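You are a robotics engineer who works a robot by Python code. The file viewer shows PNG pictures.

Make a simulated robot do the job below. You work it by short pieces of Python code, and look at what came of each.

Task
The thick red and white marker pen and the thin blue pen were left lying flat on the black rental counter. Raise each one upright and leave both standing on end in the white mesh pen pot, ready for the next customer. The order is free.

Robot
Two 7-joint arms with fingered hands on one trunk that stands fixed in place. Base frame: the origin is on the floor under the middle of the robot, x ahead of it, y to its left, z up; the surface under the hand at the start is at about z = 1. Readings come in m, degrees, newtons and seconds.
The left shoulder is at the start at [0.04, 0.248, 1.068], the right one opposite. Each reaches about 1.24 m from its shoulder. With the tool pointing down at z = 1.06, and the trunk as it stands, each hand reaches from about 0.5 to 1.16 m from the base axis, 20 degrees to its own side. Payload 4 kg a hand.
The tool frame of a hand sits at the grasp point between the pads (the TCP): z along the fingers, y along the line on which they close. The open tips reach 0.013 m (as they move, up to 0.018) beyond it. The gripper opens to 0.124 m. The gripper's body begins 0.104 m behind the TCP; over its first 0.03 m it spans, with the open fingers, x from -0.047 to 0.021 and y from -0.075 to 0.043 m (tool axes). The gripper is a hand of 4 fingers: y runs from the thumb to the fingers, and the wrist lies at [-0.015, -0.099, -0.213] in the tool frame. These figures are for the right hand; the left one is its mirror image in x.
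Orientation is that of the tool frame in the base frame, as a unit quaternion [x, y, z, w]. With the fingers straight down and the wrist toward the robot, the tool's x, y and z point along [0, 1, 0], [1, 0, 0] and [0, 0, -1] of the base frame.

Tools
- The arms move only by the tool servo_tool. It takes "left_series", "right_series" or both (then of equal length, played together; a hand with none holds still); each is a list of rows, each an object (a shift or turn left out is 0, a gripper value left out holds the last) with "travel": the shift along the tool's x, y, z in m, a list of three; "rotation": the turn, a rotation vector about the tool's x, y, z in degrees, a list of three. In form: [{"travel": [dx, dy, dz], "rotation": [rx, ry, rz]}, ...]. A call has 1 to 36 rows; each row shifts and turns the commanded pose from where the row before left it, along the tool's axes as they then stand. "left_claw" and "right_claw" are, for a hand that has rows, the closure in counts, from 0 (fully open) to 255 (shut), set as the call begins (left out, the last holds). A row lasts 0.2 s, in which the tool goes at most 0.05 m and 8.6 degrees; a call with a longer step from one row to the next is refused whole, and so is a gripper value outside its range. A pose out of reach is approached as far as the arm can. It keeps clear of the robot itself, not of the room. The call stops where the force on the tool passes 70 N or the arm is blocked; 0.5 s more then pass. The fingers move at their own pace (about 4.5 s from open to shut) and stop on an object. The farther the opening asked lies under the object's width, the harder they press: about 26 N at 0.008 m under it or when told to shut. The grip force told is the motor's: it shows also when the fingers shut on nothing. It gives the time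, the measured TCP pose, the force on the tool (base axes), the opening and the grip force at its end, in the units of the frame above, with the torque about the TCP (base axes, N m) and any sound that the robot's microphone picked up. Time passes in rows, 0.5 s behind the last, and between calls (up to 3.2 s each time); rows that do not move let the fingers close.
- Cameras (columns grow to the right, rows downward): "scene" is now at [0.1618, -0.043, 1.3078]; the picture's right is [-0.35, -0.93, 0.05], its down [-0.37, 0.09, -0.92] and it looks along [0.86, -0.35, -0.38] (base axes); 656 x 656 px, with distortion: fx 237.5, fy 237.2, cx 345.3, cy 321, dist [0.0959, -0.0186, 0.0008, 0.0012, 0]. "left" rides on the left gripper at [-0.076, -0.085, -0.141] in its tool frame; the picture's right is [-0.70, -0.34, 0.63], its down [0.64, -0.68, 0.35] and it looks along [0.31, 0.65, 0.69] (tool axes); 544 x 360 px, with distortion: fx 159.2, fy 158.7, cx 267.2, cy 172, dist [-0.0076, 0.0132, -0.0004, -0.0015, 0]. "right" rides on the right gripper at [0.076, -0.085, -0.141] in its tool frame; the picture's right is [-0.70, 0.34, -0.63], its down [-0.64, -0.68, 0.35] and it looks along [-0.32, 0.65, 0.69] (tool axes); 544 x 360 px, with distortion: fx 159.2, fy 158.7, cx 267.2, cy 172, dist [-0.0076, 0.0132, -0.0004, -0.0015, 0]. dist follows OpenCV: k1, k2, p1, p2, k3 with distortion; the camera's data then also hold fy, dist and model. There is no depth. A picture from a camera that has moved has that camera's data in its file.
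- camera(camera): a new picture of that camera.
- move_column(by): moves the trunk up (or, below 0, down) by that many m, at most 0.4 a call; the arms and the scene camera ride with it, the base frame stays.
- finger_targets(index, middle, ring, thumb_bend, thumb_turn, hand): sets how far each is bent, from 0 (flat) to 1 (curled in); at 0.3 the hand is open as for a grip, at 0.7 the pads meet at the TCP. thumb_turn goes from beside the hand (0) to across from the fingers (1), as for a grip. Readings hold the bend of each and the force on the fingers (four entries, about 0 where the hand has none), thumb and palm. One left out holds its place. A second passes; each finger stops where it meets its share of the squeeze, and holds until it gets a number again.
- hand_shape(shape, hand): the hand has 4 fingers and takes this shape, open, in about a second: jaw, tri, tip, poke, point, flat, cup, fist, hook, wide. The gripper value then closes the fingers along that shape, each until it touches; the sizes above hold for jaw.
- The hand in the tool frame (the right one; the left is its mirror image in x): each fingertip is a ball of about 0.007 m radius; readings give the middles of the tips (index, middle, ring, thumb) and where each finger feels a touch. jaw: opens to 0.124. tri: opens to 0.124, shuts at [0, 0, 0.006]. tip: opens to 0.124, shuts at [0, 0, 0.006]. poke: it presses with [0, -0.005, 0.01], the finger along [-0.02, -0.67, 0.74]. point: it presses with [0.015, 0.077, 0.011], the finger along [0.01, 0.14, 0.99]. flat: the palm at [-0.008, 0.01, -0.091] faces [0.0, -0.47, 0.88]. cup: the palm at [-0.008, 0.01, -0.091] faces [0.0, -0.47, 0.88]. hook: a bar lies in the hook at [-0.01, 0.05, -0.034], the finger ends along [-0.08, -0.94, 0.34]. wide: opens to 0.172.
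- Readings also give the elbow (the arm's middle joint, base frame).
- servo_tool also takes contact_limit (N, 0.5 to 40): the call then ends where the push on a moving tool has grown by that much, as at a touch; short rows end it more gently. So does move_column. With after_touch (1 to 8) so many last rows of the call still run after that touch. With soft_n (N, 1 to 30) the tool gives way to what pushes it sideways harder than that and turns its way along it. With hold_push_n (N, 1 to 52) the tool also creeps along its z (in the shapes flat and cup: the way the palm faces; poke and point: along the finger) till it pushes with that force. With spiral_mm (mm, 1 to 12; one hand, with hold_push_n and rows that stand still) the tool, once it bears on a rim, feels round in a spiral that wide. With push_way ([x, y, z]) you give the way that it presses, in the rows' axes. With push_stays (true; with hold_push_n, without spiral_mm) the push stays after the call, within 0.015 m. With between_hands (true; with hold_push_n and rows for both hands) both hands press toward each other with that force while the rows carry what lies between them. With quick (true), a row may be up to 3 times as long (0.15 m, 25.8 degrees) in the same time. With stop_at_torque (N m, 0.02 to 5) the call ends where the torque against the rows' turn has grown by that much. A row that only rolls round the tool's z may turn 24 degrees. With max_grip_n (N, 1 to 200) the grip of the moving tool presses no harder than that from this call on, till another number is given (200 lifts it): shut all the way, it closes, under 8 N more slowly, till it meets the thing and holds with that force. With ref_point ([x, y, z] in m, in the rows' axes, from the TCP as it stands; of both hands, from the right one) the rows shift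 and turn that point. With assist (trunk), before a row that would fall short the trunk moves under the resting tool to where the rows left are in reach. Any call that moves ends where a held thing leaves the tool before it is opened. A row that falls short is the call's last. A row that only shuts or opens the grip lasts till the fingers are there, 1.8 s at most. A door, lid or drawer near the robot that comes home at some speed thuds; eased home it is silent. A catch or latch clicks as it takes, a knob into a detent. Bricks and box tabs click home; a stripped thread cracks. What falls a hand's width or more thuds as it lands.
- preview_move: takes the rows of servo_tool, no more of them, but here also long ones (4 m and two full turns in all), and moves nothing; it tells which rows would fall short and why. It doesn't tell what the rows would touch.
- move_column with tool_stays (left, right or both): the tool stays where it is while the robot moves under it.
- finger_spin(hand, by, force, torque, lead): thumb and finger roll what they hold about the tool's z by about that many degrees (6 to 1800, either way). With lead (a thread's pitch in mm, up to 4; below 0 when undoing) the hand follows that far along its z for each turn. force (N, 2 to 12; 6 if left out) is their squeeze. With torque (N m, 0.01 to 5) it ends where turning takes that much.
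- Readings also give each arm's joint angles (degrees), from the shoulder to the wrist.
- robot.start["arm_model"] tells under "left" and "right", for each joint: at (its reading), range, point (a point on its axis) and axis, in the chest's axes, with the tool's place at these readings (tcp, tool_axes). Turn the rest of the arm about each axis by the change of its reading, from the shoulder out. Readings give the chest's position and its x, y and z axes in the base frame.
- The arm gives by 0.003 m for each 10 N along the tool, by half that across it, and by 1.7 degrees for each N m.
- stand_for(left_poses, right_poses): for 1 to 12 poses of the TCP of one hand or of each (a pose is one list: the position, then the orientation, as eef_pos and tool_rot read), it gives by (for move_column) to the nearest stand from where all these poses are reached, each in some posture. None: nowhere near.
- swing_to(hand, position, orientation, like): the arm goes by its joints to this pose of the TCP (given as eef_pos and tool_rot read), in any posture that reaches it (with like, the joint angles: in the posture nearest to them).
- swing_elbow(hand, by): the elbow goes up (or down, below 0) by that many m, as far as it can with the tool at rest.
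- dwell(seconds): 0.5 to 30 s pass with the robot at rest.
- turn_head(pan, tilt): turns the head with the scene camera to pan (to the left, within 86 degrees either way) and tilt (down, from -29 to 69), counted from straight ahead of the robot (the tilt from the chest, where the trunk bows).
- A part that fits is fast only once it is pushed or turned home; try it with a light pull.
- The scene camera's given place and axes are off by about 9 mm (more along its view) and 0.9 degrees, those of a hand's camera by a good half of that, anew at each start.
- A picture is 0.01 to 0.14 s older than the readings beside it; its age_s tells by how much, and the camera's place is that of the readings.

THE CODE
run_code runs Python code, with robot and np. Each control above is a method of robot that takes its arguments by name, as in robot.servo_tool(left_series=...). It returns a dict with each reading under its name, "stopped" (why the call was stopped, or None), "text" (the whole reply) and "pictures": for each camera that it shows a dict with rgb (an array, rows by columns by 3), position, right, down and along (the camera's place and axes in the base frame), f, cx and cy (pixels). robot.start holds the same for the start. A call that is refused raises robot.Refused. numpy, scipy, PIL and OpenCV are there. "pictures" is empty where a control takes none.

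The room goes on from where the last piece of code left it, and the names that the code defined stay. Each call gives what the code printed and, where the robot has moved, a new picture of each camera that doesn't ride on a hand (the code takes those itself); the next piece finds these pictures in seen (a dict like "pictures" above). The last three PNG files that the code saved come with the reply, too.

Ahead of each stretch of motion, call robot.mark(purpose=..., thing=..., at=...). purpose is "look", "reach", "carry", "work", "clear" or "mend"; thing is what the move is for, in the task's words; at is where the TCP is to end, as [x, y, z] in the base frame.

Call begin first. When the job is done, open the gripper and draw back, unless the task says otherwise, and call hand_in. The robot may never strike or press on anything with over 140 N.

Request:
begin()

```text
The code runs in /workdir/runs/start0.
time: 0.0
left_eef_pos: [0.8926, -0.0399, 1.2883]
left_tool_rot: [0.707, 0.708, 0.0, -0.001]
left_force: [0.4, -0.5, 0.0]
left_ft_torque: [0.0, 0.01, -0.03]
left_opening: 0.1236
left_grip_force: 0.1
left_shape: jaw
left_bend: [0.3, 0.3, 0.3, 0.3, 0.98]
left_finger forces: [0.0, 0.0, 0.0, 0.1, 0.1, 0.1]
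left_fingertips: [[-0.0084, 0.0686, 0.0056], [0.0081, 0.0683, 0.0056], [0.0258, 0.0706, 0.0004], [0.0, -0.0692, 0.0011]]
left_joint angles: [108.9, 3.0, -46.2, 58.9, 43.7, -106.4, 38.2]
left_elbow: [0.5458, 0.2489, 1.1868]
right_eef_pos: [0.4819, -0.5017, 1.2678]
right_tool_rot: [0.708, 0.707, 0.0, -0.002]
right_force: [0.8, -0.2, -0.2]
right_ft_torque: [-0.01, 0.02, -0.01]
right_opening: 0.1239
right_grip_force: 0.0
right_shape: jaw
right_bend: [0.3, 0.3, 0.3, 0.3, 0.98]
right_finger forces: [0.0, 0.0, 0.0, 0.1, 0.0, 0.0]
right_fingertips: [[0.0072, 0.0687, 0.0048], [-0.0078, 0.0688, 0.0061], [-0.026, 0.0699, -0.0007], [-0.0002, -0.0689, 0.0006]]
right_joint angles: [28.4, 111.9, 19.3, 115.3, 109.3, -82.1, 30.8]
right_elbow: [0.0048, -0.7228, 1.2728]
trunk travel left (down, up): [-0.231, 0.247]
chest position: [0.0049, -0.0026, 1.0723]
chest axes: [[0.9886, 0.0006, -0.1508], [0.0, 1.0, 0.0039], [0.1508, -0.0039, 0.9886]]
head pan, tilt: [-21.0, 14.3]
at 0 s; pictures: scene
```

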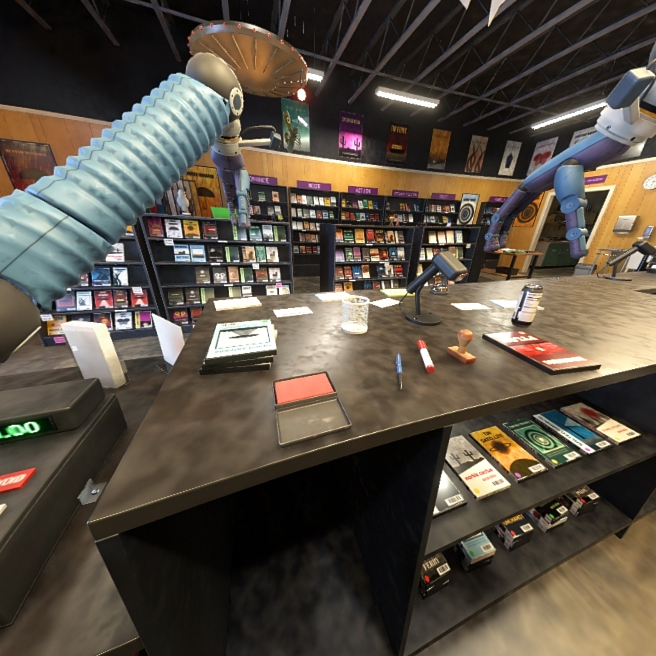

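```python
import numpy as np, cv2
from PIL import Image
print(robot.start.keys())
print(robot.start['arm_model'])
pics={}
for c in ['scene','left','right']:
    r=robot.camera(camera=c)
    p=r['pictures'][c]; pics[c]=p
    print(c,{k:v for k,v in p.items() if k!='rgb'})
im=Image.fromarray(pics['scene']['rgb']).crop((320,240,520,420)).resize((1200,1080),Image.LANCZOS); im.save('s.png')
Image.fromarray(pics['left']['rgb']).resize((1088,720),Image.LANCZOS).save('l.png')
Image.fromarray(pics['right']['rgb']).resize((1088,720),Image.LANCZOS).save('r.png')
```

```text
dict_keys(['stopped', 'text', 'time', 'left_eef_pos', 'left_tool_rot', 'left_force', 'left_ft_torque', 'left_opening', 'left_grip_force', 'left_shape', 'left_bend', 'left_finger forces', 'left_fingertips', 'left_joint angles', 'left_elbow', 'right_eef_pos', 'right_tool_rot', 'right_force', 'right_ft_torque', 'right_opening', 'right_grip_force', 'right_shape', 'right_bend', 'right_finger forces', 'right_fingertips', 'right_joint angles', 'right_elbow', 'trunk travel left (down, up)', 'chest position', 'chest axes', 'head pan, tilt', 'pictures', 'arm_model'])
{'left': {'at': [108.9, 2.99, -46.24, 58.89, 43.68, -106.35, 38.17], 'range': [[-66.0, 170.0], [-23.0, 147.0], [-147.0, 147.0], [2.0, 144.0], [-164.0, 164.0], [-115.0, 115.0], [-172.0, 172.0]], 'point': [[0.035, 0.1669, 0.0008], [0.035, 0.2522, 0.0005], [0.1822, 0.2605, 0.0516], [0.5185, 0.2535, 0.1952], [0.6013, 0.1784, 0.3068], [0.7068, -0.0134, 0.5488], [0.7463, -0.0137, 0.5105]], 'axis': [[-0.0006, -1.0, 0.0039], [-0.3282, 0.0039, 0.9446], [-0.9434, -0.0529, -0.3275], [0.2707, -0.6935, -0.6677], [-0.3232, 0.5878, -0.7416], [-0.4305, -0.7892, -0.438], [-0.7176, 0.005, 0.6964]], 'slides': [False, False, False, False, False, False, False], 'tcp': [0.8376, -0.0298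, 0.3535], 'tool_axes': [[0.0001, 1.0, -0.007], [0.9881, 0.0009, 0.154], [0.154, -0.0069, -0.988]]}, 'right': {'at': [28.43, 111.9, 19.32, 115.29, 109.25, -82.07, 30.78], 'range': [[-66.0, 170.0], [-23.0, 147.0], [-147.0, 147.0], [2.0, 144.0], [-164.0, 164.0], [-115.0, 115.0], [-172.0, 172.0]], 'point': [[0.0348, -0.1586, 0.0021], [0.0347, -0.2439, 0.0024], [0.0067, -0.3884, 0.054], [-0.0338, -0.721, 0.2008], [0.0772, -0.6714, 0.3016], [0.303, -0.5051, 0.4685], [0.3425, -0.5054, 0.4302]], 'axis': [[-0.0006, -1.0, 0.0039], [-0.8772, -0.0013, -0.4801], [-0.1797, -0.9264, 0.3308], [-0.7104, 0.3548, 0.6078], [0.692, 0.5095, 0.5114], [0.3553, -0.8571, 0.3731], [0.7178, -0.0055, -0.6962]], 'slides': [False, False, False, False, False, False, False], 'tcp': [0.4338, -0.4916, 0.273], 'tool_axes': [[0.0012, 1.0, -0.0067], [0.988, -0.0002, 0.1542], [0.1542, -0.0068, -0.988]]}}
scene {'position': array([ 0.1618, -0.043 ,  1.3078]), 'right': array([-0.3542, -0.9338,  0.0504]), 'down': array([-0.3743,  0.0922, -0.9227]), 'along': array([ 0.857 , -0.3456, -0.3822]), 'f': 237.5, 'cx': 345.3, 'cy': 321.0, 'fy': 237.2, 'dist': array([ 0.0959, -0.0186,  0.0008,  0.0012,  0.    ]), 'model': 'radial', 'age_s': 0.027}
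left {'position': array([ 0.8095, -0.1172,  1.43  ]), 'right': array([-0.3378, -0.6964, -0.6331]), 'down': array([-0.6841,  0.6436, -0.343 ]), 'along': array([ 0.6464,  0.3174, -0.6939]), 'f': 159.2, 'cx': 267.2, 'cy': 172.0, 'fy': 158.7, 'dist': array([-0.0076,  0.0132, -0.0004, -0.0015,  0.    ]), 'model': 'radial', 'age_s': 0.047}
right {'position': array([ 0.3981, -0.4265,  1.4097]), 'right': array([ 0.3381, -0.6964,  0.6331]), 'down': array([-0.6813, -0.6452, -0.3459]), 'along': array([ 0.6493, -0.3144, -0.6925]), 'f': 159.2, 'cx': 267.2, 'cy': 172.0, 'fy': 158.7, 'dist': array([-0.0076,  0.0132, -0.0004, -0.0015,  0.    ]), 'model': 'radial', 'age_s': 0.037}
at 0 s; pictures: s.png, l.png, r.png
```

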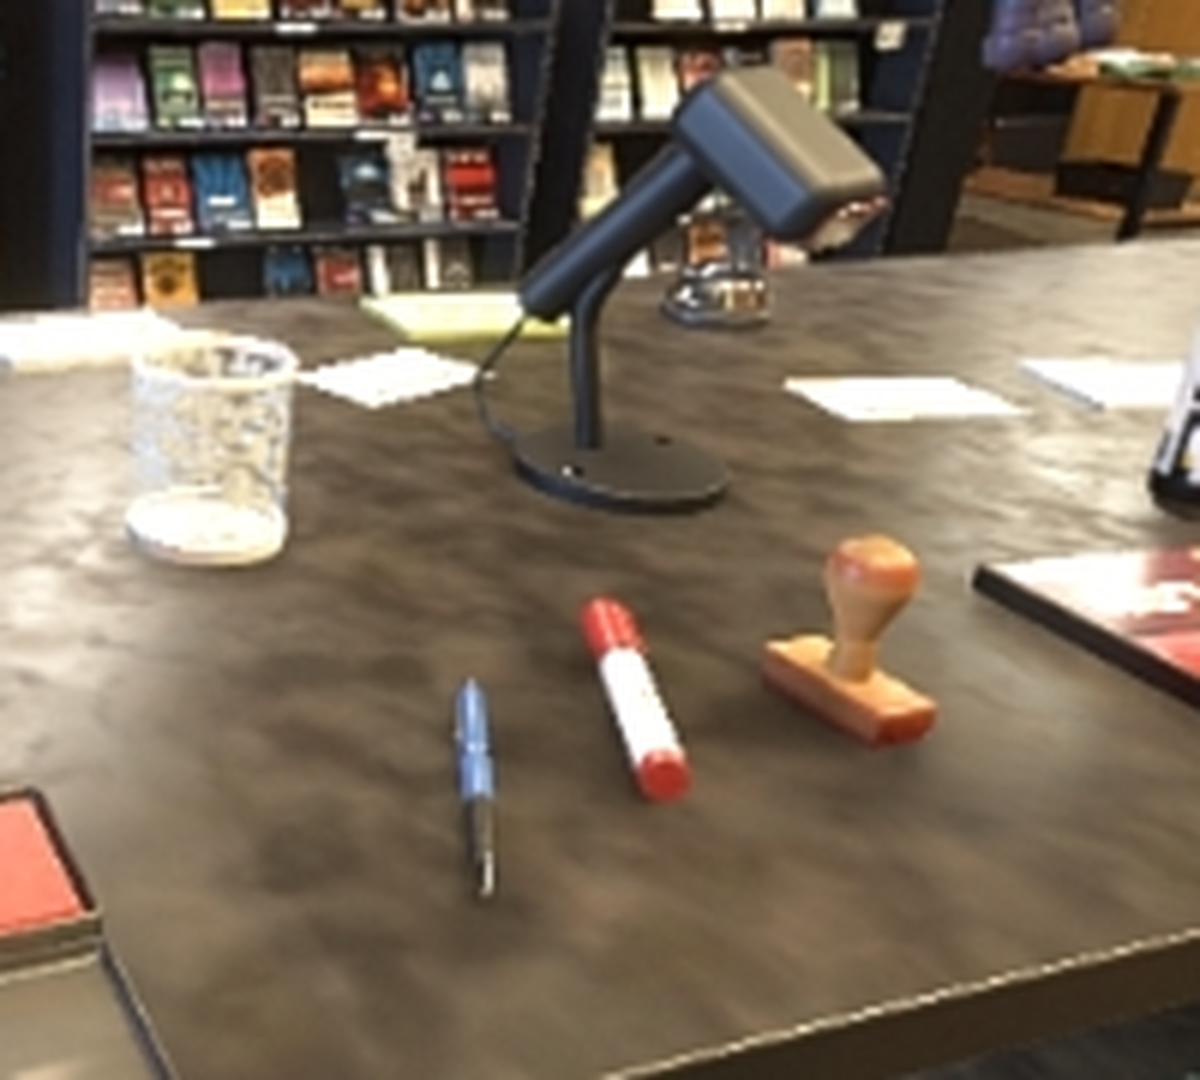

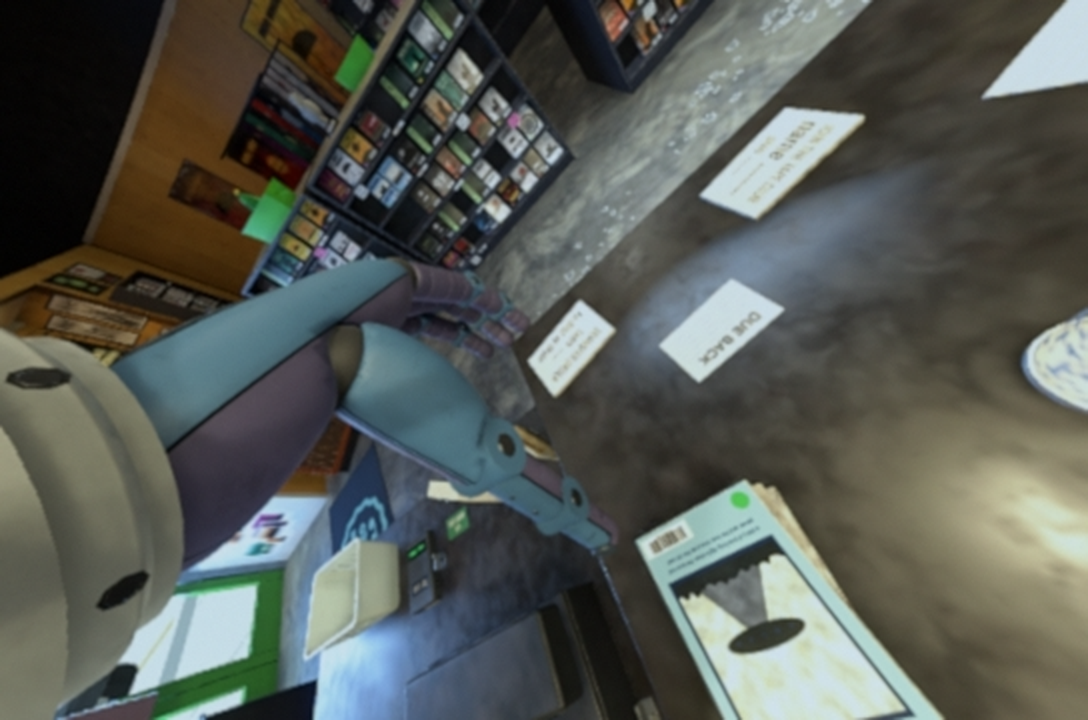

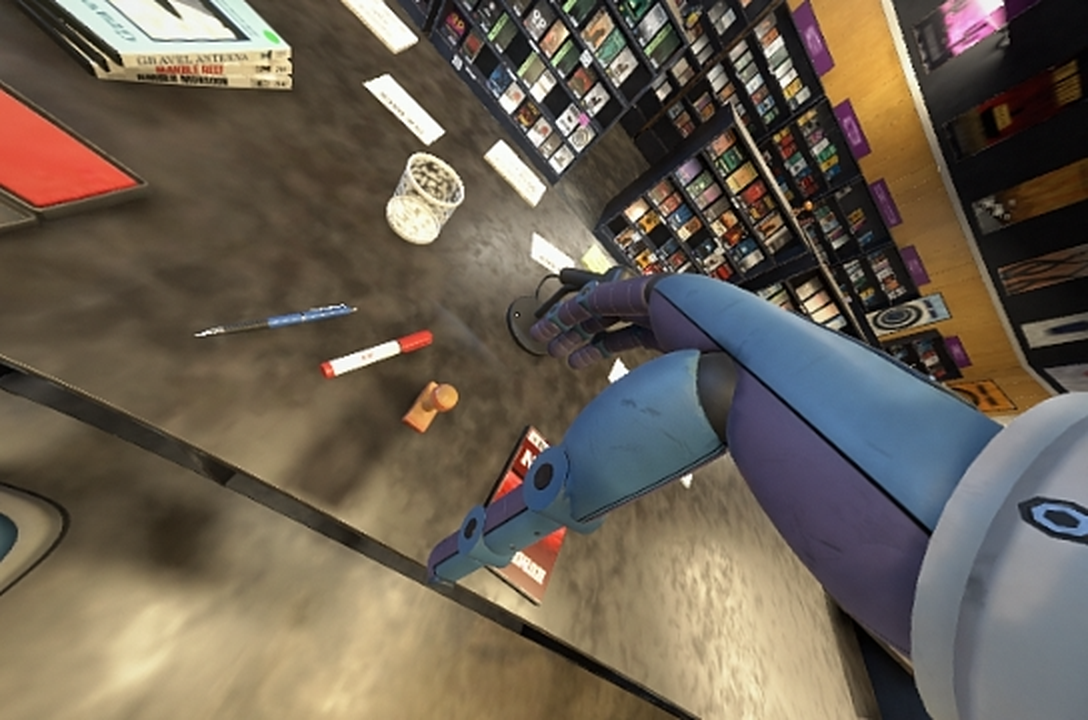

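```python
from scipy.spatial.transform import Rotation as Rot
from PIL import ImageDraw
def K(p): return np.array([[p['f'],0,p['cx']],[0,p.get('fy',p['f']),p['cy']],[0,0,1.]])
def ray(p,uv):
    n=cv2.undistortPointsIter(np.array([[uv]],float),K(p),np.array(p['dist'],float),None,None,(cv2.TERM_CRITERIA_COUNT|cv2.TERM_CRITERIA_EPS,100,1e-9))[0,0]
    d=n[0]*np.array(p['right'])+n[1]*np.array(p['down'])+np.array(p['along'])
    return np.array(p['position']),d/np.linalg.norm(d)
def proj(p,X):
    X=np.atleast_2d(X)-p['position']
    c=np.stack([X@p['right'],X@p['down'],X@p['along']],1)
    uv,_=cv2.projectPoints(c,np.zeros(3),np.zeros(3),K(p),np.array(p['dist'],float))
    return uv[:,0]
def onz(p,uv,z):
    o,d=ray(p,uv); return o+d*(z-o[2])/d[2]
def tri(lst):
    A=np.zeros((3,3));b=np.zeros(3);rs=[]
    for p,uv in lst:
        o,d=ray(p,uv);M=np.eye(3)-np.outer(d,d);A+=M;b+=M@o;rs.append((o,M))
    X=np.linalg.solve(A,b)
    return X,[float(np.linalg.norm(M@(X-o))) for o,M in rs]
def crop(p,box,s,name,pts=None,grid=10):
    im=Image.fromarray(p['rgb']).crop(box).resize(((box[2]-box[0])*s,(box[3]-box[1])*s),Image.BICUBIC)
    d=ImageDraw.Draw(im)
    if grid:
        for u in range((box[0]//grid+1)*grid,box[2],grid):
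            x=(u-box[0]+.5)*s; d.line([(x,0),(x,8)],fill=(0,255,0)); d.text((x-8,10),str(u),fill=(0,255,0))
        for v in range((box[1]//grid+1)*grid,box[3],grid):
            y=(v-box[1]+.5)*s; d.line([(0,y),(8,y)],fill=(0,255,0)); d.text((10,y-5),str(v),fill=(0,255,0))
    if pts is not None:
        for u,v in pts:
            x=(u-box[0]+.5)*s;y=(v-box[1]+.5)*s; d.ellipse([x-2,y-2,x+2,y+2],fill=(255,0,255))
    im.save(name)
crop(pics['scene'],(380,320,480,400),12,'s.png')
crop(pics['right'],(90,140,240,220),8,'r.png')
crop(pics['right'],(180,65,250,135),14,'r2.png')
```

```text
at 0 s; pictures: s.png, r.png, r2.png
```

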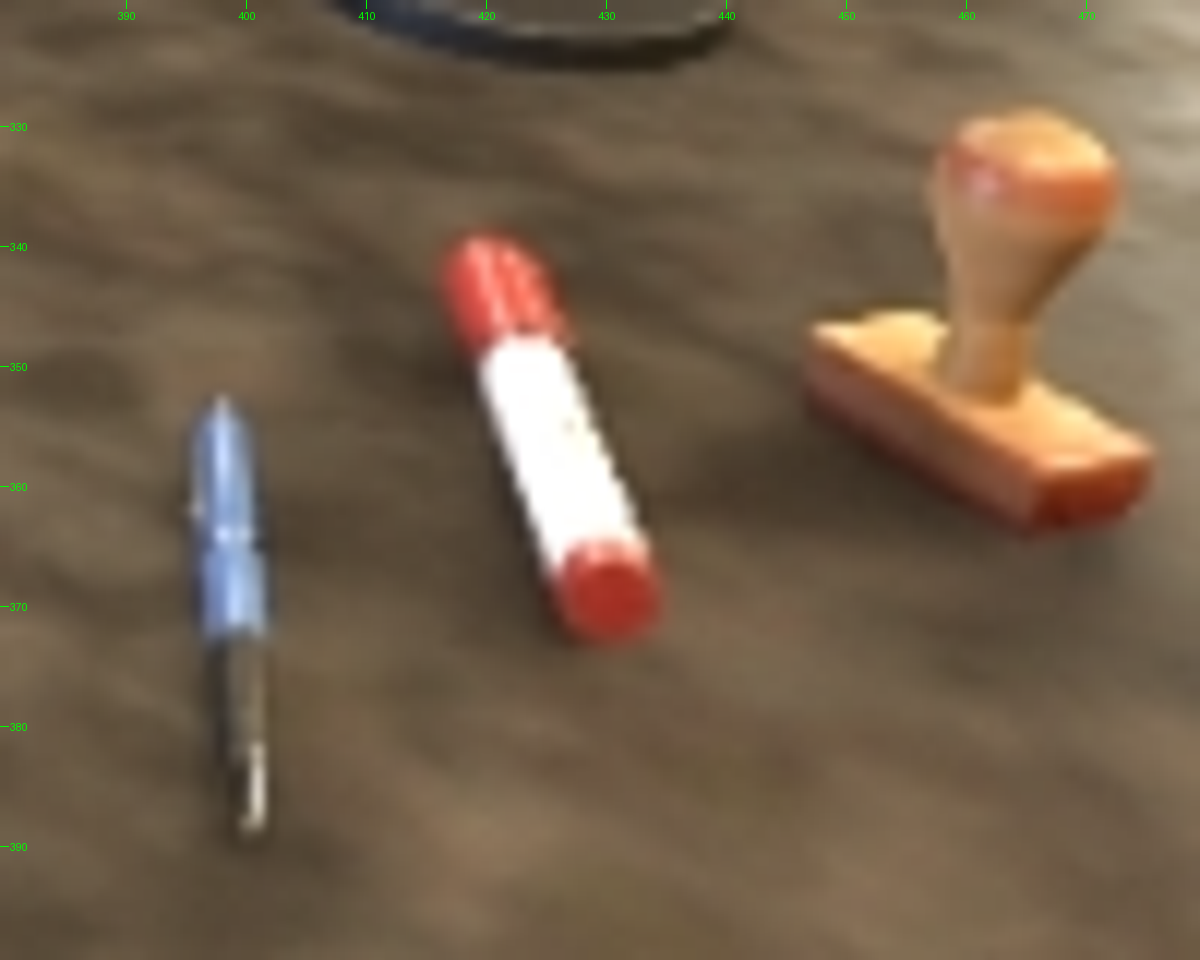

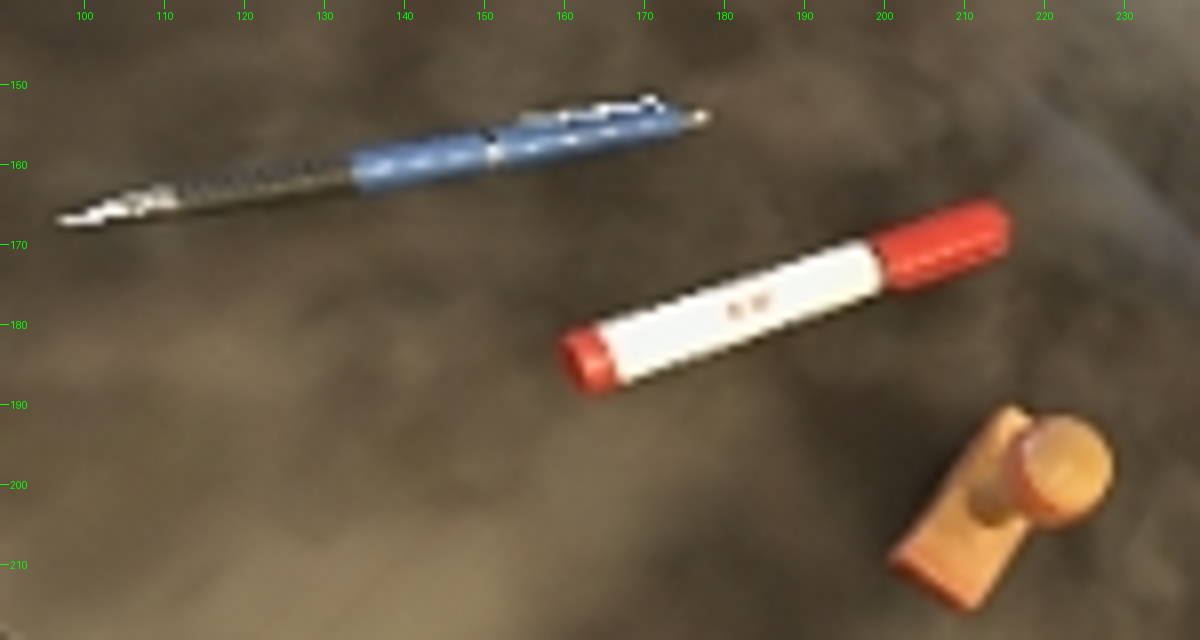

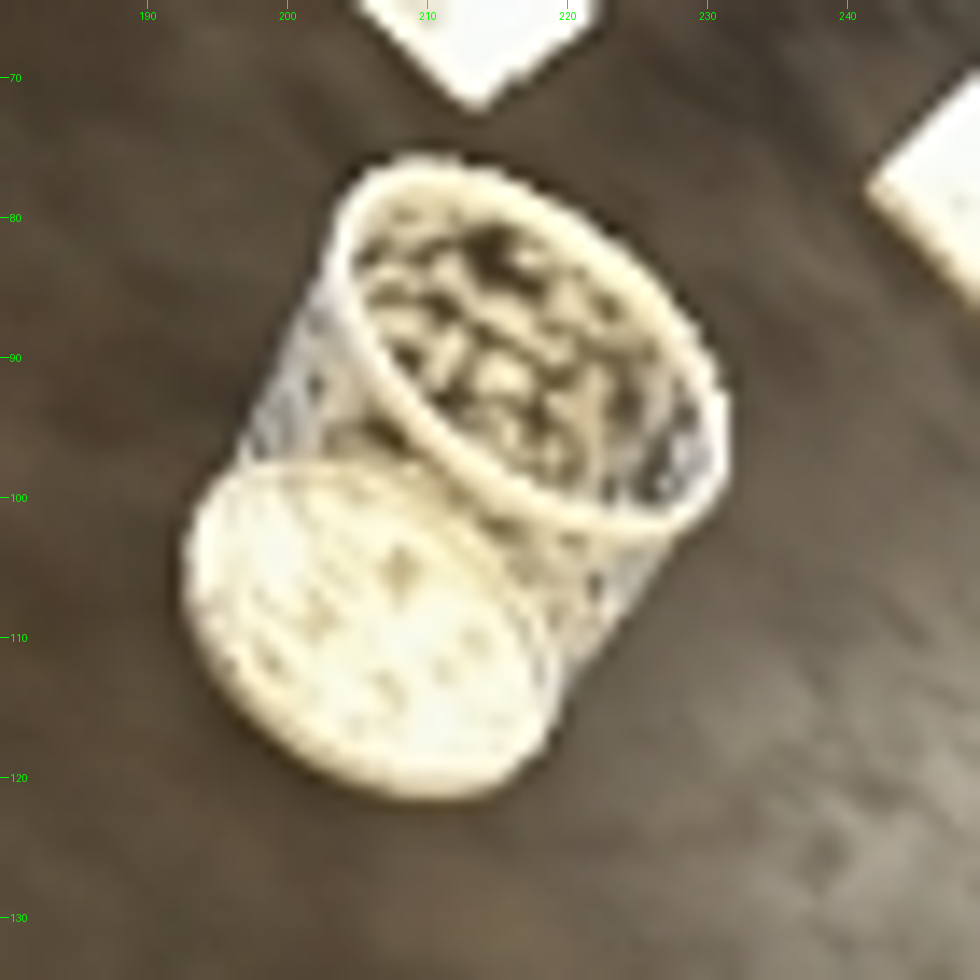

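```python
S,Rr=pics['scene'],pics['right']
np.set_printoptions(precision=4,suppress=True,linewidth=150)
pp={'pen_tip':((400.5,388.5),(96.8,167)),'pen_blue0':((399.1,372),(133.8,161)),'pen_ring':((398.7,364.6),(151.3,158.1)),'pen_top':((398,353),(177.8,154)),
'mk_butt':((430.4,369.4),(162,184.8)),'mk_cap':((420.3,341.8),(215,167.3)),
'stamp_top':((465.3,333),(222.5,198)),'stamp_c':((465,363.5),(201,209)),
'pot_top':((355.5,300.2),(217.3,89.1)),'pot_bot':((354.2,327.8),(206,109.4))}
for k,(a,b) in pp.items():
    X,e=tri([(S,a),(Rr,b)]); print(k,X,np.round(e,4),onz(S,a,1.005),onz(Rr,b,1.005))
crop(S,(330,280,380,345),16,'s.png')
crop(S,(390,240,480,335),10,'s2.png')
crop(Rr,(240,120,330,200),10,'r2.png')
```

```text
pen_tip [ 0.4879 -0.2975  1.0063] [0.0043 0.0043] [ 0.4843 -0.2997  1.005 ] [ 0.4918 -0.2943  1.005 ]
pen_blue0 [ 0.5339 -0.3246  1.0088] [0.0034 0.0034] [ 0.5343 -0.3287  1.005 ] [ 0.5382 -0.3214  1.005 ]
pen_ring [ 0.5604 -0.3404  1.0087] [0.0037 0.0037] [ 0.5606 -0.3446  1.005 ] [ 0.5652 -0.3373  1.005 ]
pen_top [ 0.6084 -0.3693  1.0081] [0.0037 0.0037] [ 0.608  -0.3729  1.005 ] [ 0.6136 -0.3667  1.005 ]
mk_butt [ 0.5236 -0.397   1.0105] [0.0054 0.0054] [ 0.5239 -0.4045  1.005 ] [ 0.5302 -0.3935  1.005 ]
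mk_cap [ 0.6418 -0.4593  1.0127] [0.0057 0.0057] [ 0.646  -0.4698  1.005 ] [ 0.6522 -0.4571  1.005 ]
stamp_top [ 0.5547 -0.5104  1.0729] [0.0047 0.0047] [ 0.6609 -0.6457  1.005 ] [ 0.5914 -0.5246  1.005 ]
stamp_c [ 0.5276 -0.4982  1.0072] [0.0071 0.0071] [ 0.5227 -0.5032  1.005 ] [ 0.5348 -0.4951  1.005 ]
pot_top [ 0.7897 -0.3232  1.0964] [0.0037 0.0037] [ 1.047  -0.4415  1.005 ] [ 0.9107 -0.2896  1.005 ]
pot_bot [ 0.7911 -0.3249  1.0051] [0.0049 0.0049] [ 0.7819 -0.3243  1.005 ] [ 0.7972 -0.3216  1.005 ]
at 0 s; pictures: s.png, s2.png, r2.png
```

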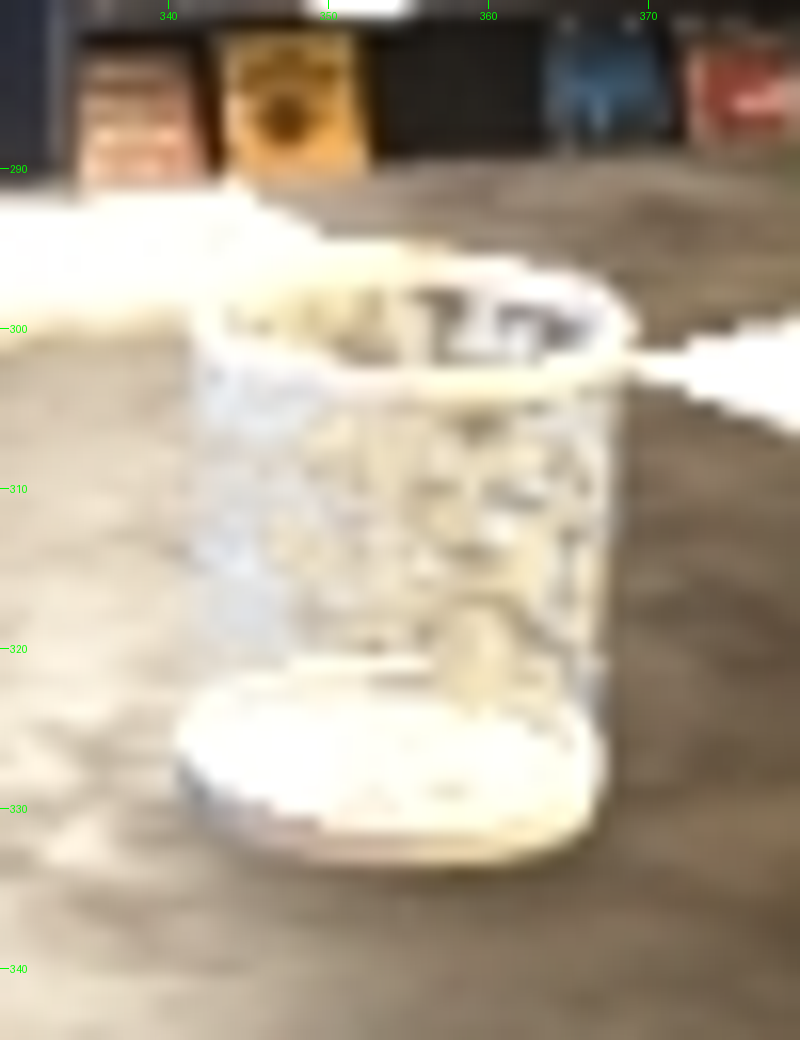

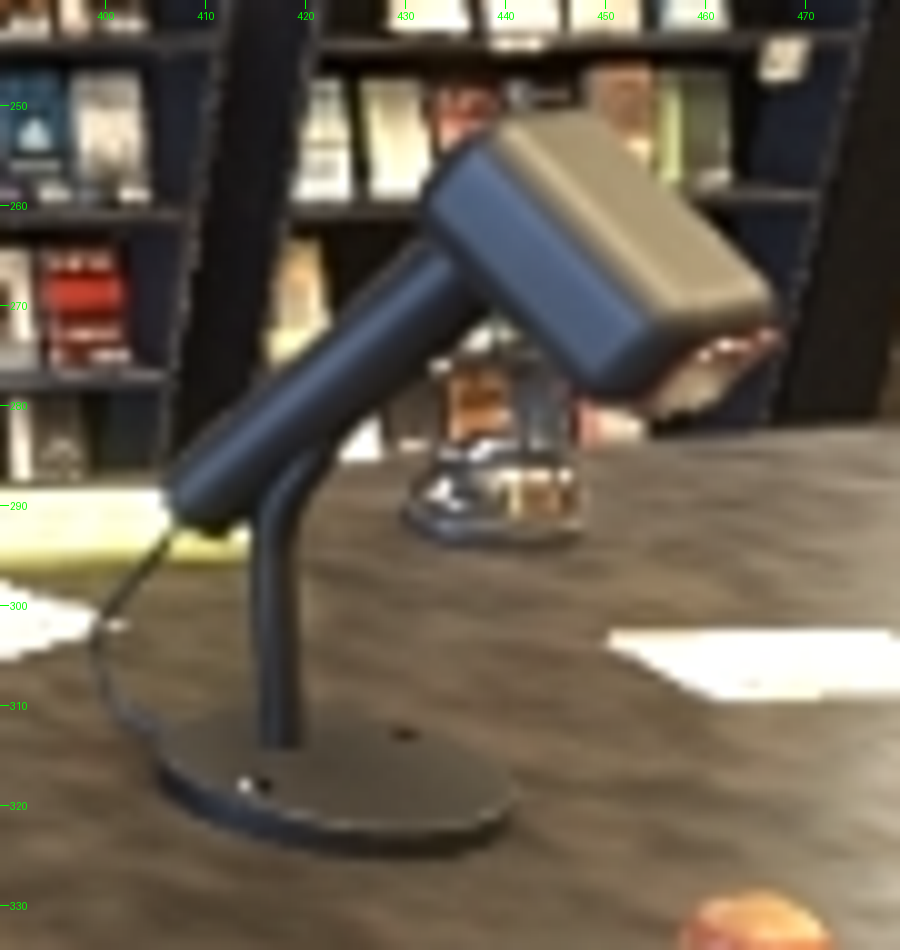

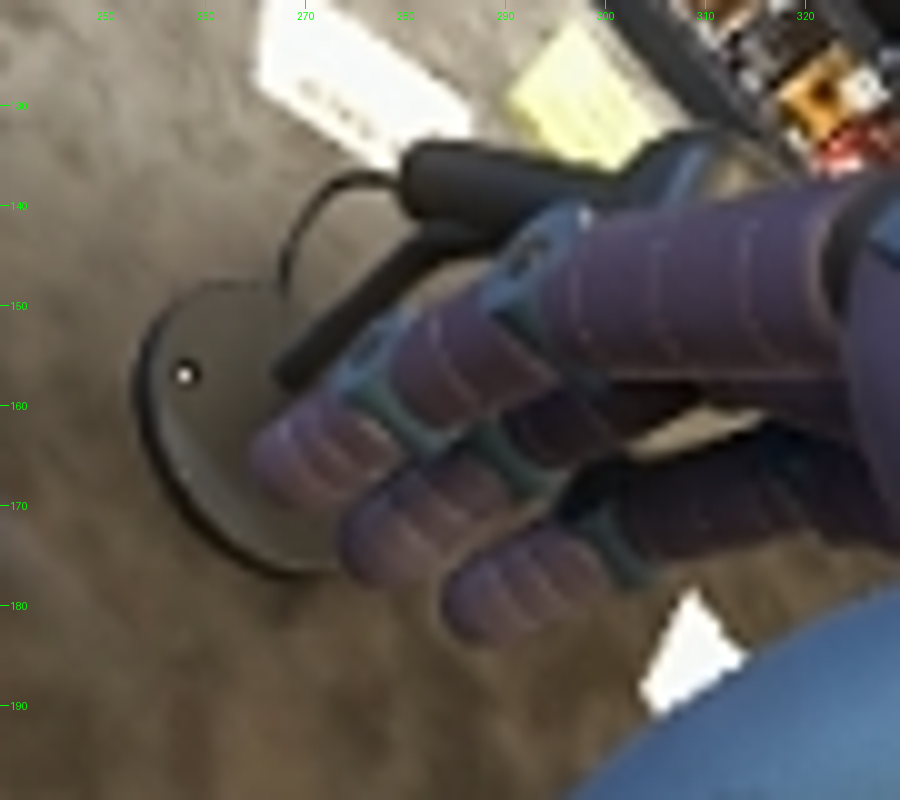

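```python
for k,(a,b) in {'handle_end':((408.5,289.5),(280.5,137.5)),'screw':((414,318),(258,157)),'post':((417.5,314),(268,157)),'headtop':((438,253),(311,134))}.items():
    print(k,*tri([(S,a),(Rr,b)]))
for k,uv,z in [('vhs',(275,352),1.04),('vhs',(270,320),1.04),('vhs',(205,360),1.04),('ink',(327,372),1.012),('ink',(351,426),1.005),('edge',(445,418),1.0),('edge',(90,522),1.0),('edge',(655,362),1.0),('can',(521,323),1.0),('dvd',(483,335),1.015),('dvd',(552,368),1.015)]:
    print(k,onz(S,uv,z))
def pose(r,h='right'): return np.array(r[h+'_eef_pos']),Rot.from_quat(r[h+'_tool_rot'])
def frame(x,z):
    z=np.array(z,float);z/=np.linalg.norm(z);x=np.array(x,float);x-=z*(x@z);x/=np.linalg.norm(x)
    return Rot.from_matrix(np.stack([x,np.cross(z,x),z],1))
def rows_from(poses):
    out=[]
    for (p0,R0),(p1,R1) in zip(poses[:-1],poses[1:]):
        out.append({'travel':[float(v) for v in R0.inv().apply(p1-p0)],'rotation':[float(v) for v in (R0.inv()*R1).as_rotvec(degrees=True)]})
    return out
def slerp(R0,R1,t): return R0*Rot.from_rotvec((R0.inv()*R1).as_rotvec()*t)
def ease(t): t=np.clip(t,0,1); return t*t*(3-2*t)
def line(a,b,n,e=ease):
    return [(a[0]+(b[0]-a[0])*e(i/n),slerp(a[1],b[1],e(i/n))) for i in range(n+1)]
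cur=pose(robot.start)
tip=np.array([0.489,-0.2965,1.007]);top=np.array([0.610,-0.368,1.007]);u=(tip-top)/np.linalg.norm(tip-top)
Rg=frame(u,[0,0,-1]); g=top+u*0.03
pre=(g+[0,0,0.06],Rg); gr=(g+[0,0,0.008],Rg)
pot=np.array([0.79,-0.323,1.0])
for az in (-30,-10,10):
    Ru=frame([0,0,-1],[np.cos(np.radians(az)),np.sin(np.radians(az)),0])
    P=line(cur,pre,6,lambda t:t)+[gr,(g+[0,0,.1],Rg)]+line((g+[0,0,.1],Rg),(pot+[0,0,.24],Ru),8,lambda t:t)[1:]+[(pot+[0,0,.125],Ru)]
    print(az,robot.preview_move(right_series=rows_from(P))['text'])
crop(S,(470,50,656,280),5,'s.png'); crop(S,(170,40,300,240),5,'s2.png')
```

```text
handle_end [ 0.8519 -0.5548  1.0986] [0.0009673481784860229, 0.0009673481784861764]
screw [ 0.7888 -0.5479  1.0156] [0.001842127355427905, 0.001842127355427912]
post [ 0.8188 -0.5812  1.0182] [0.00466678347443895, 0.004666783474438673]
headtop [ 0.7603 -0.5684  1.2341] [0.0017858181709701037, 0.0017858181709702434]
vhs [ 0.635  -0.0739  1.04  ]
vhs [ 0.8209 -0.0786  1.04  ]
vhs [0.6419 0.0553 1.04  ]
ink [ 0.5695 -0.1719  1.012 ]
ink [ 0.4274 -0.1697  1.005 ]
edge [ 0.4006 -0.3345  1.    ]
edge [0.4091 0.1291 1.    ]
edge [ 0.4126 -0.9899  1.    ]
can [ 0.6871 -0.9181  1.    ]
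dvd [ 0.6202 -0.6665  1.015 ]
dvd [ 0.4456 -0.6676  1.015 ]
-30 every row is in reach
right fingertips at the last pose, as now bent (base frame): [[0.827, -0.264, 1.119], [0.827, -0.264, 1.136], [0.823, -0.261, 1.153], [0.755, -0.382, 1.127]]
-10 every row is in reach
right fingertips at the last pose, as now bent (base frame): [[0.805, -0.254, 1.119], [0.805, -0.254, 1.136], [0.8, -0.252, 1.153], [0.777, -0.39, 1.127]]
10 every row is in reach
right fingertips at the last pose, as now bent (base frame): [[0.781, -0.253, 1.119], [0.781, -0.253, 1.136], [0.776, -0.253, 1.153], [0.801, -0.389, 1.127]]
at 0 s; pictures: scene, s.png, s2.png
```

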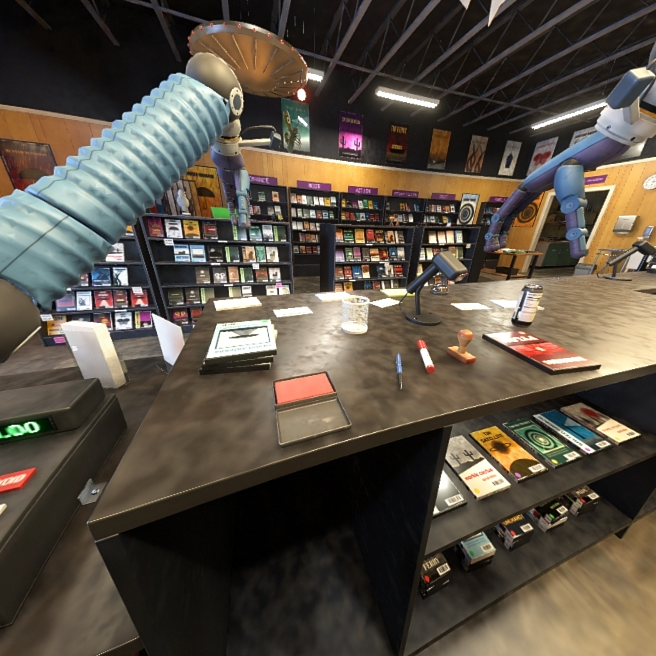

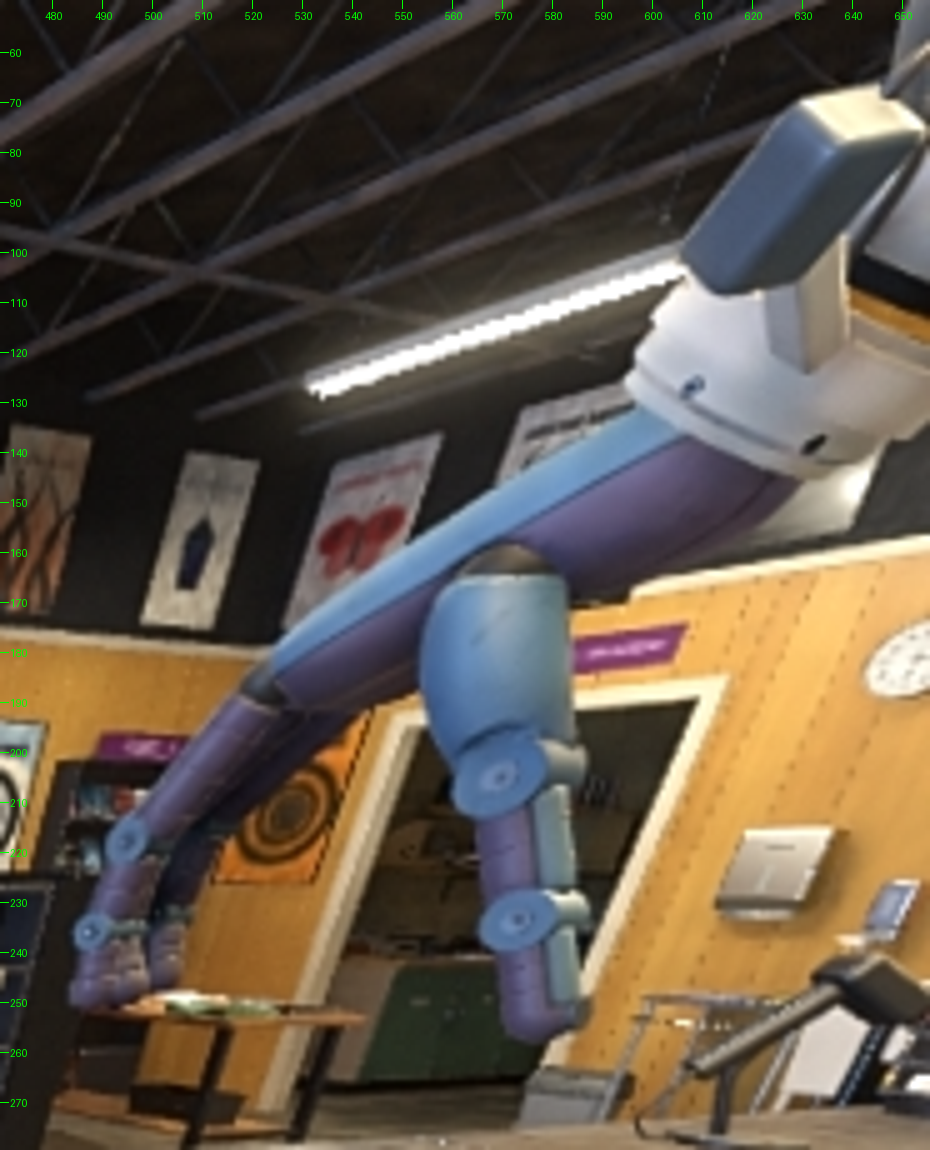

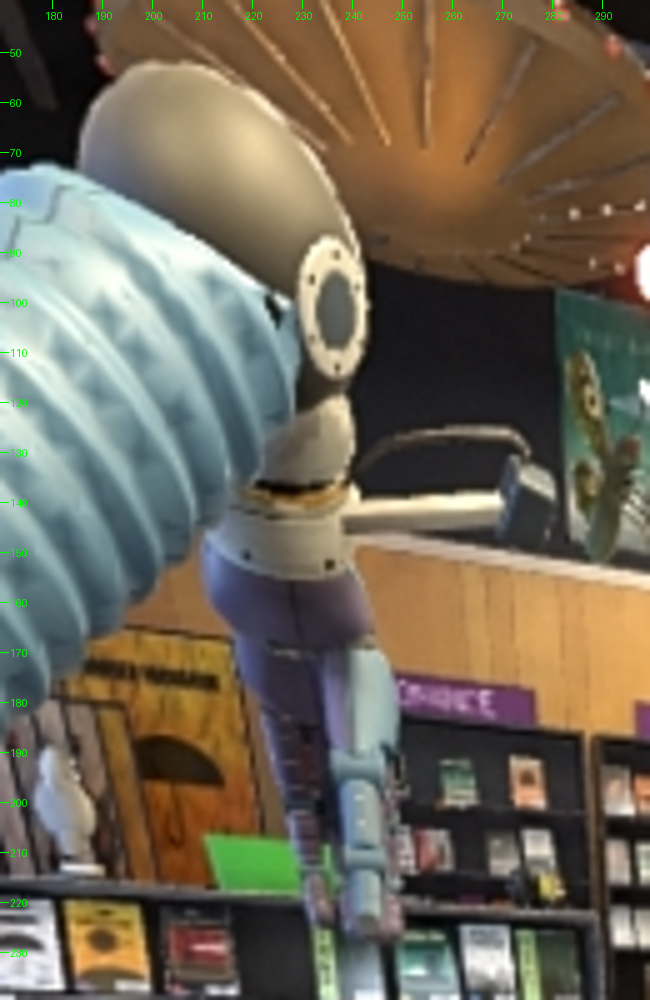

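```python
def show(r,h='right'):
    print('stopped',r['stopped'],'t',r['time'])
    for k in ['eef_pos','tool_rot','force','ft_torque','opening','grip_force','bend','finger forces','fingertips','joint angles','elbow']:
        print(' ',k,r.get(h+'_'+k))
    ex=[l for l in r['text'].split('\n') if not l.startswith(('left_','time','chest axes','head')) and not any(l.startswith('right_'+k) for k in ['eef_pos','tool_rot','force','ft_torque','opening','grip_force','bend','finger forces','fingertips','joint angles','elbow'])]
    print('\n'.join(ex))
g=top+u*0.035
pre=(g+[0,0,0.06],Rg)
robot.mark(purpose='reach',thing='thin blue pen',at=[float(v) for v in g+[0,0,0.008]])
r=robot.hand_shape(shape='tri',hand='right'); show(r)
P=line(pose(r),pre,14)
r=robot.servo_tool(right_series=rows_from(P),right_claw=188); show(r)
cmd=pre
r=robot.camera(camera='right'); R1=r['pictures']['right']; r1=r; show(r)
S1=robot.camera(camera='scene')['pictures']['scene']
Image.fromarray(R1['rgb']).resize((1632,1080),Image.LANCZOS).save('r.png')
```

```text
stopped None t 0.9
  eef_pos [0.4818, -0.5013, 1.2678]
  tool_rot [0.708, 0.707, 0.0, -0.002]
  force [-0.2, 0.8, -0.3]
  ft_torque [0.0, 0.01, -0.02]
  opening 0.1237
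  grip_force 0.0
  bend [0.3, 0.3, 0.94, 0.3, 0.98]
  finger forces [0.1, 0.1, 0.0, 0.1, 0.0, 0.0]
  fingertips [[0.0084, 0.0688, 0.0053], [-0.0078, 0.0688, 0.0061], [-0.0236, -0.0103, -0.0641], [-0.0002, -0.0689, 0.0006]]
  joint angles [28.4, 111.9, 19.3, 115.3, 109.3, -82.1, 30.8]
  elbow [0.0023, -0.7253, 1.2747]
right_shape: tri
trunk travel left (down, up): [-0.231, 0.247]
chest position: [0.005, -0.0026, 1.0723]
stopped None t 4.7
  eef_pos [0.5786, -0.3488, 1.0688]
  tool_rot [0.264, 0.964, -0.003, 0.001]
  force [0.2, 0.0, -0.2]
  ft_torque [0.02, -0.02, 0.02]
  opening 0.0332
  grip_force 0.1
  bend [0.6, 0.6, 0.95, 0.59, 1.0]
  finger forces [0.0, 0.1, 0.0, 0.0, 0.0, 0.0]
  fingertips [[0.0086, 0.0233, 0.0047], [-0.0091, 0.0237, 0.0054], [-0.0224, -0.0104, -0.067], [0.0002, -0.0244, 0.0076]]
  joint angles [-10.3, 113.9, 33.2, 118.6, 129.7, -55.4, -24.5]
  elbow [0.1411, -0.7161, 1.2733]
right_shape: tri
right joints allow a turn about the tool's z of: [190.0, -160.0]
trunk travel left (down, up): [-0.231, 0.247]
chest position: [0.0061, -0.0033, 1.0721]
Traceback (most recent call last):
  File "code5", line 15, in <module>
    r=robot.camera(camera='right'); R1=r['pictures']['right']; r1=r; show(r)
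                                                                     ~~~~^^^
  File "code5", line 3, in show
    print('stopped',r['stopped'],'t',r['time'])
                                     ~^^^^^^^^
KeyError: 'time'
at 5 s; pictures: scene
```

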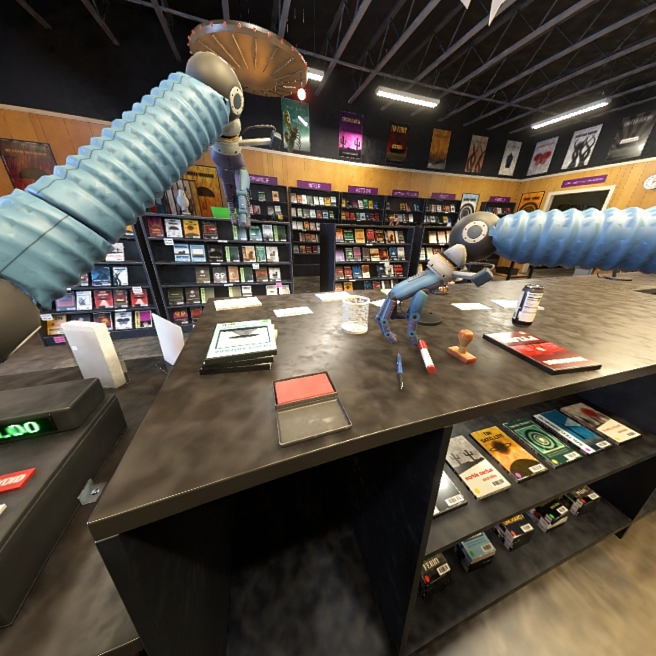

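```python
R1=robot.camera(camera='right')['pictures']['right']; S1=seen['scene']
print({k:v for k,v in R1.items() if k!='rgb'});print({k:v for k,v in S1.items() if k!='rgb'})
p1=(np.array([0.5786,-0.3488,1.0688]),Rot.from_quat([0.264,0.964,-0.003,0.001]))
ft=p1[0]+p1[1].apply([[0.0086,0.0233,0.0047],[-0.0091,0.0237,0.0054],[0.0002,-0.0244,0.0076]])
Image.fromarray(R1['rgb']).resize((1632,1080),Image.LANCZOS).save('r.png')
crop(R1,(130,140,320,260),7,'r2.png',pts=proj(R1,np.vstack([ft,tip,top])))
crop(S1,(365,300,465,400),11,'s.png',pts=proj(S1,np.vstack([ft,tip,top])))
print(proj(R1,np.vstack([ft,tip,top])),proj(S1,np.vstack([ft,tip,top])))
```

```text
{'position': array([ 0.4704, -0.3838,  1.2099]), 'right': array([ 0.7707, -0.0638,  0.634 ]), 'down': array([ 0.2059, -0.9167, -0.3426]), 'along': array([ 0.603 ,  0.3945, -0.6933]), 'f': 159.2, 'cx': 267.2, 'cy': 172.0, 'fy': 158.7, 'dist': array([-0.0076,  0.0132, -0.0004, -0.0015,  0.    ]), 'model': 'radial', 'age_s': 0.033}
{'position': array([ 0.1629, -0.0426,  1.3077]), 'right': array([-0.354 , -0.9338,  0.051 ]), 'down': array([-0.3751,  0.0919, -0.9224]), 'along': array([ 0.8567, -0.3457, -0.3828]), 'f': 237.5, 'cx': 345.3, 'cy': 321.0, 'fy': 237.2, 'dist': array([ 0.0959, -0.0186,  0.0008,  0.0012,  0.    ]), 'model': 'radial', 'age_s': 0.023}
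[[259.3544 187.4519]
 [269.2402 196.0105]
 [246.669  227.0476]
 [164.5687 166.274 ]
 [251.9831 229.4772]] [[389.4814 338.8888]
 [389.2856 335.8472]
 [410.4134 340.9161]
 [398.3486 386.617 ]
 [396.3142 352.1985]]
at 5 s; pictures: r.png, r2.png, s.png
```

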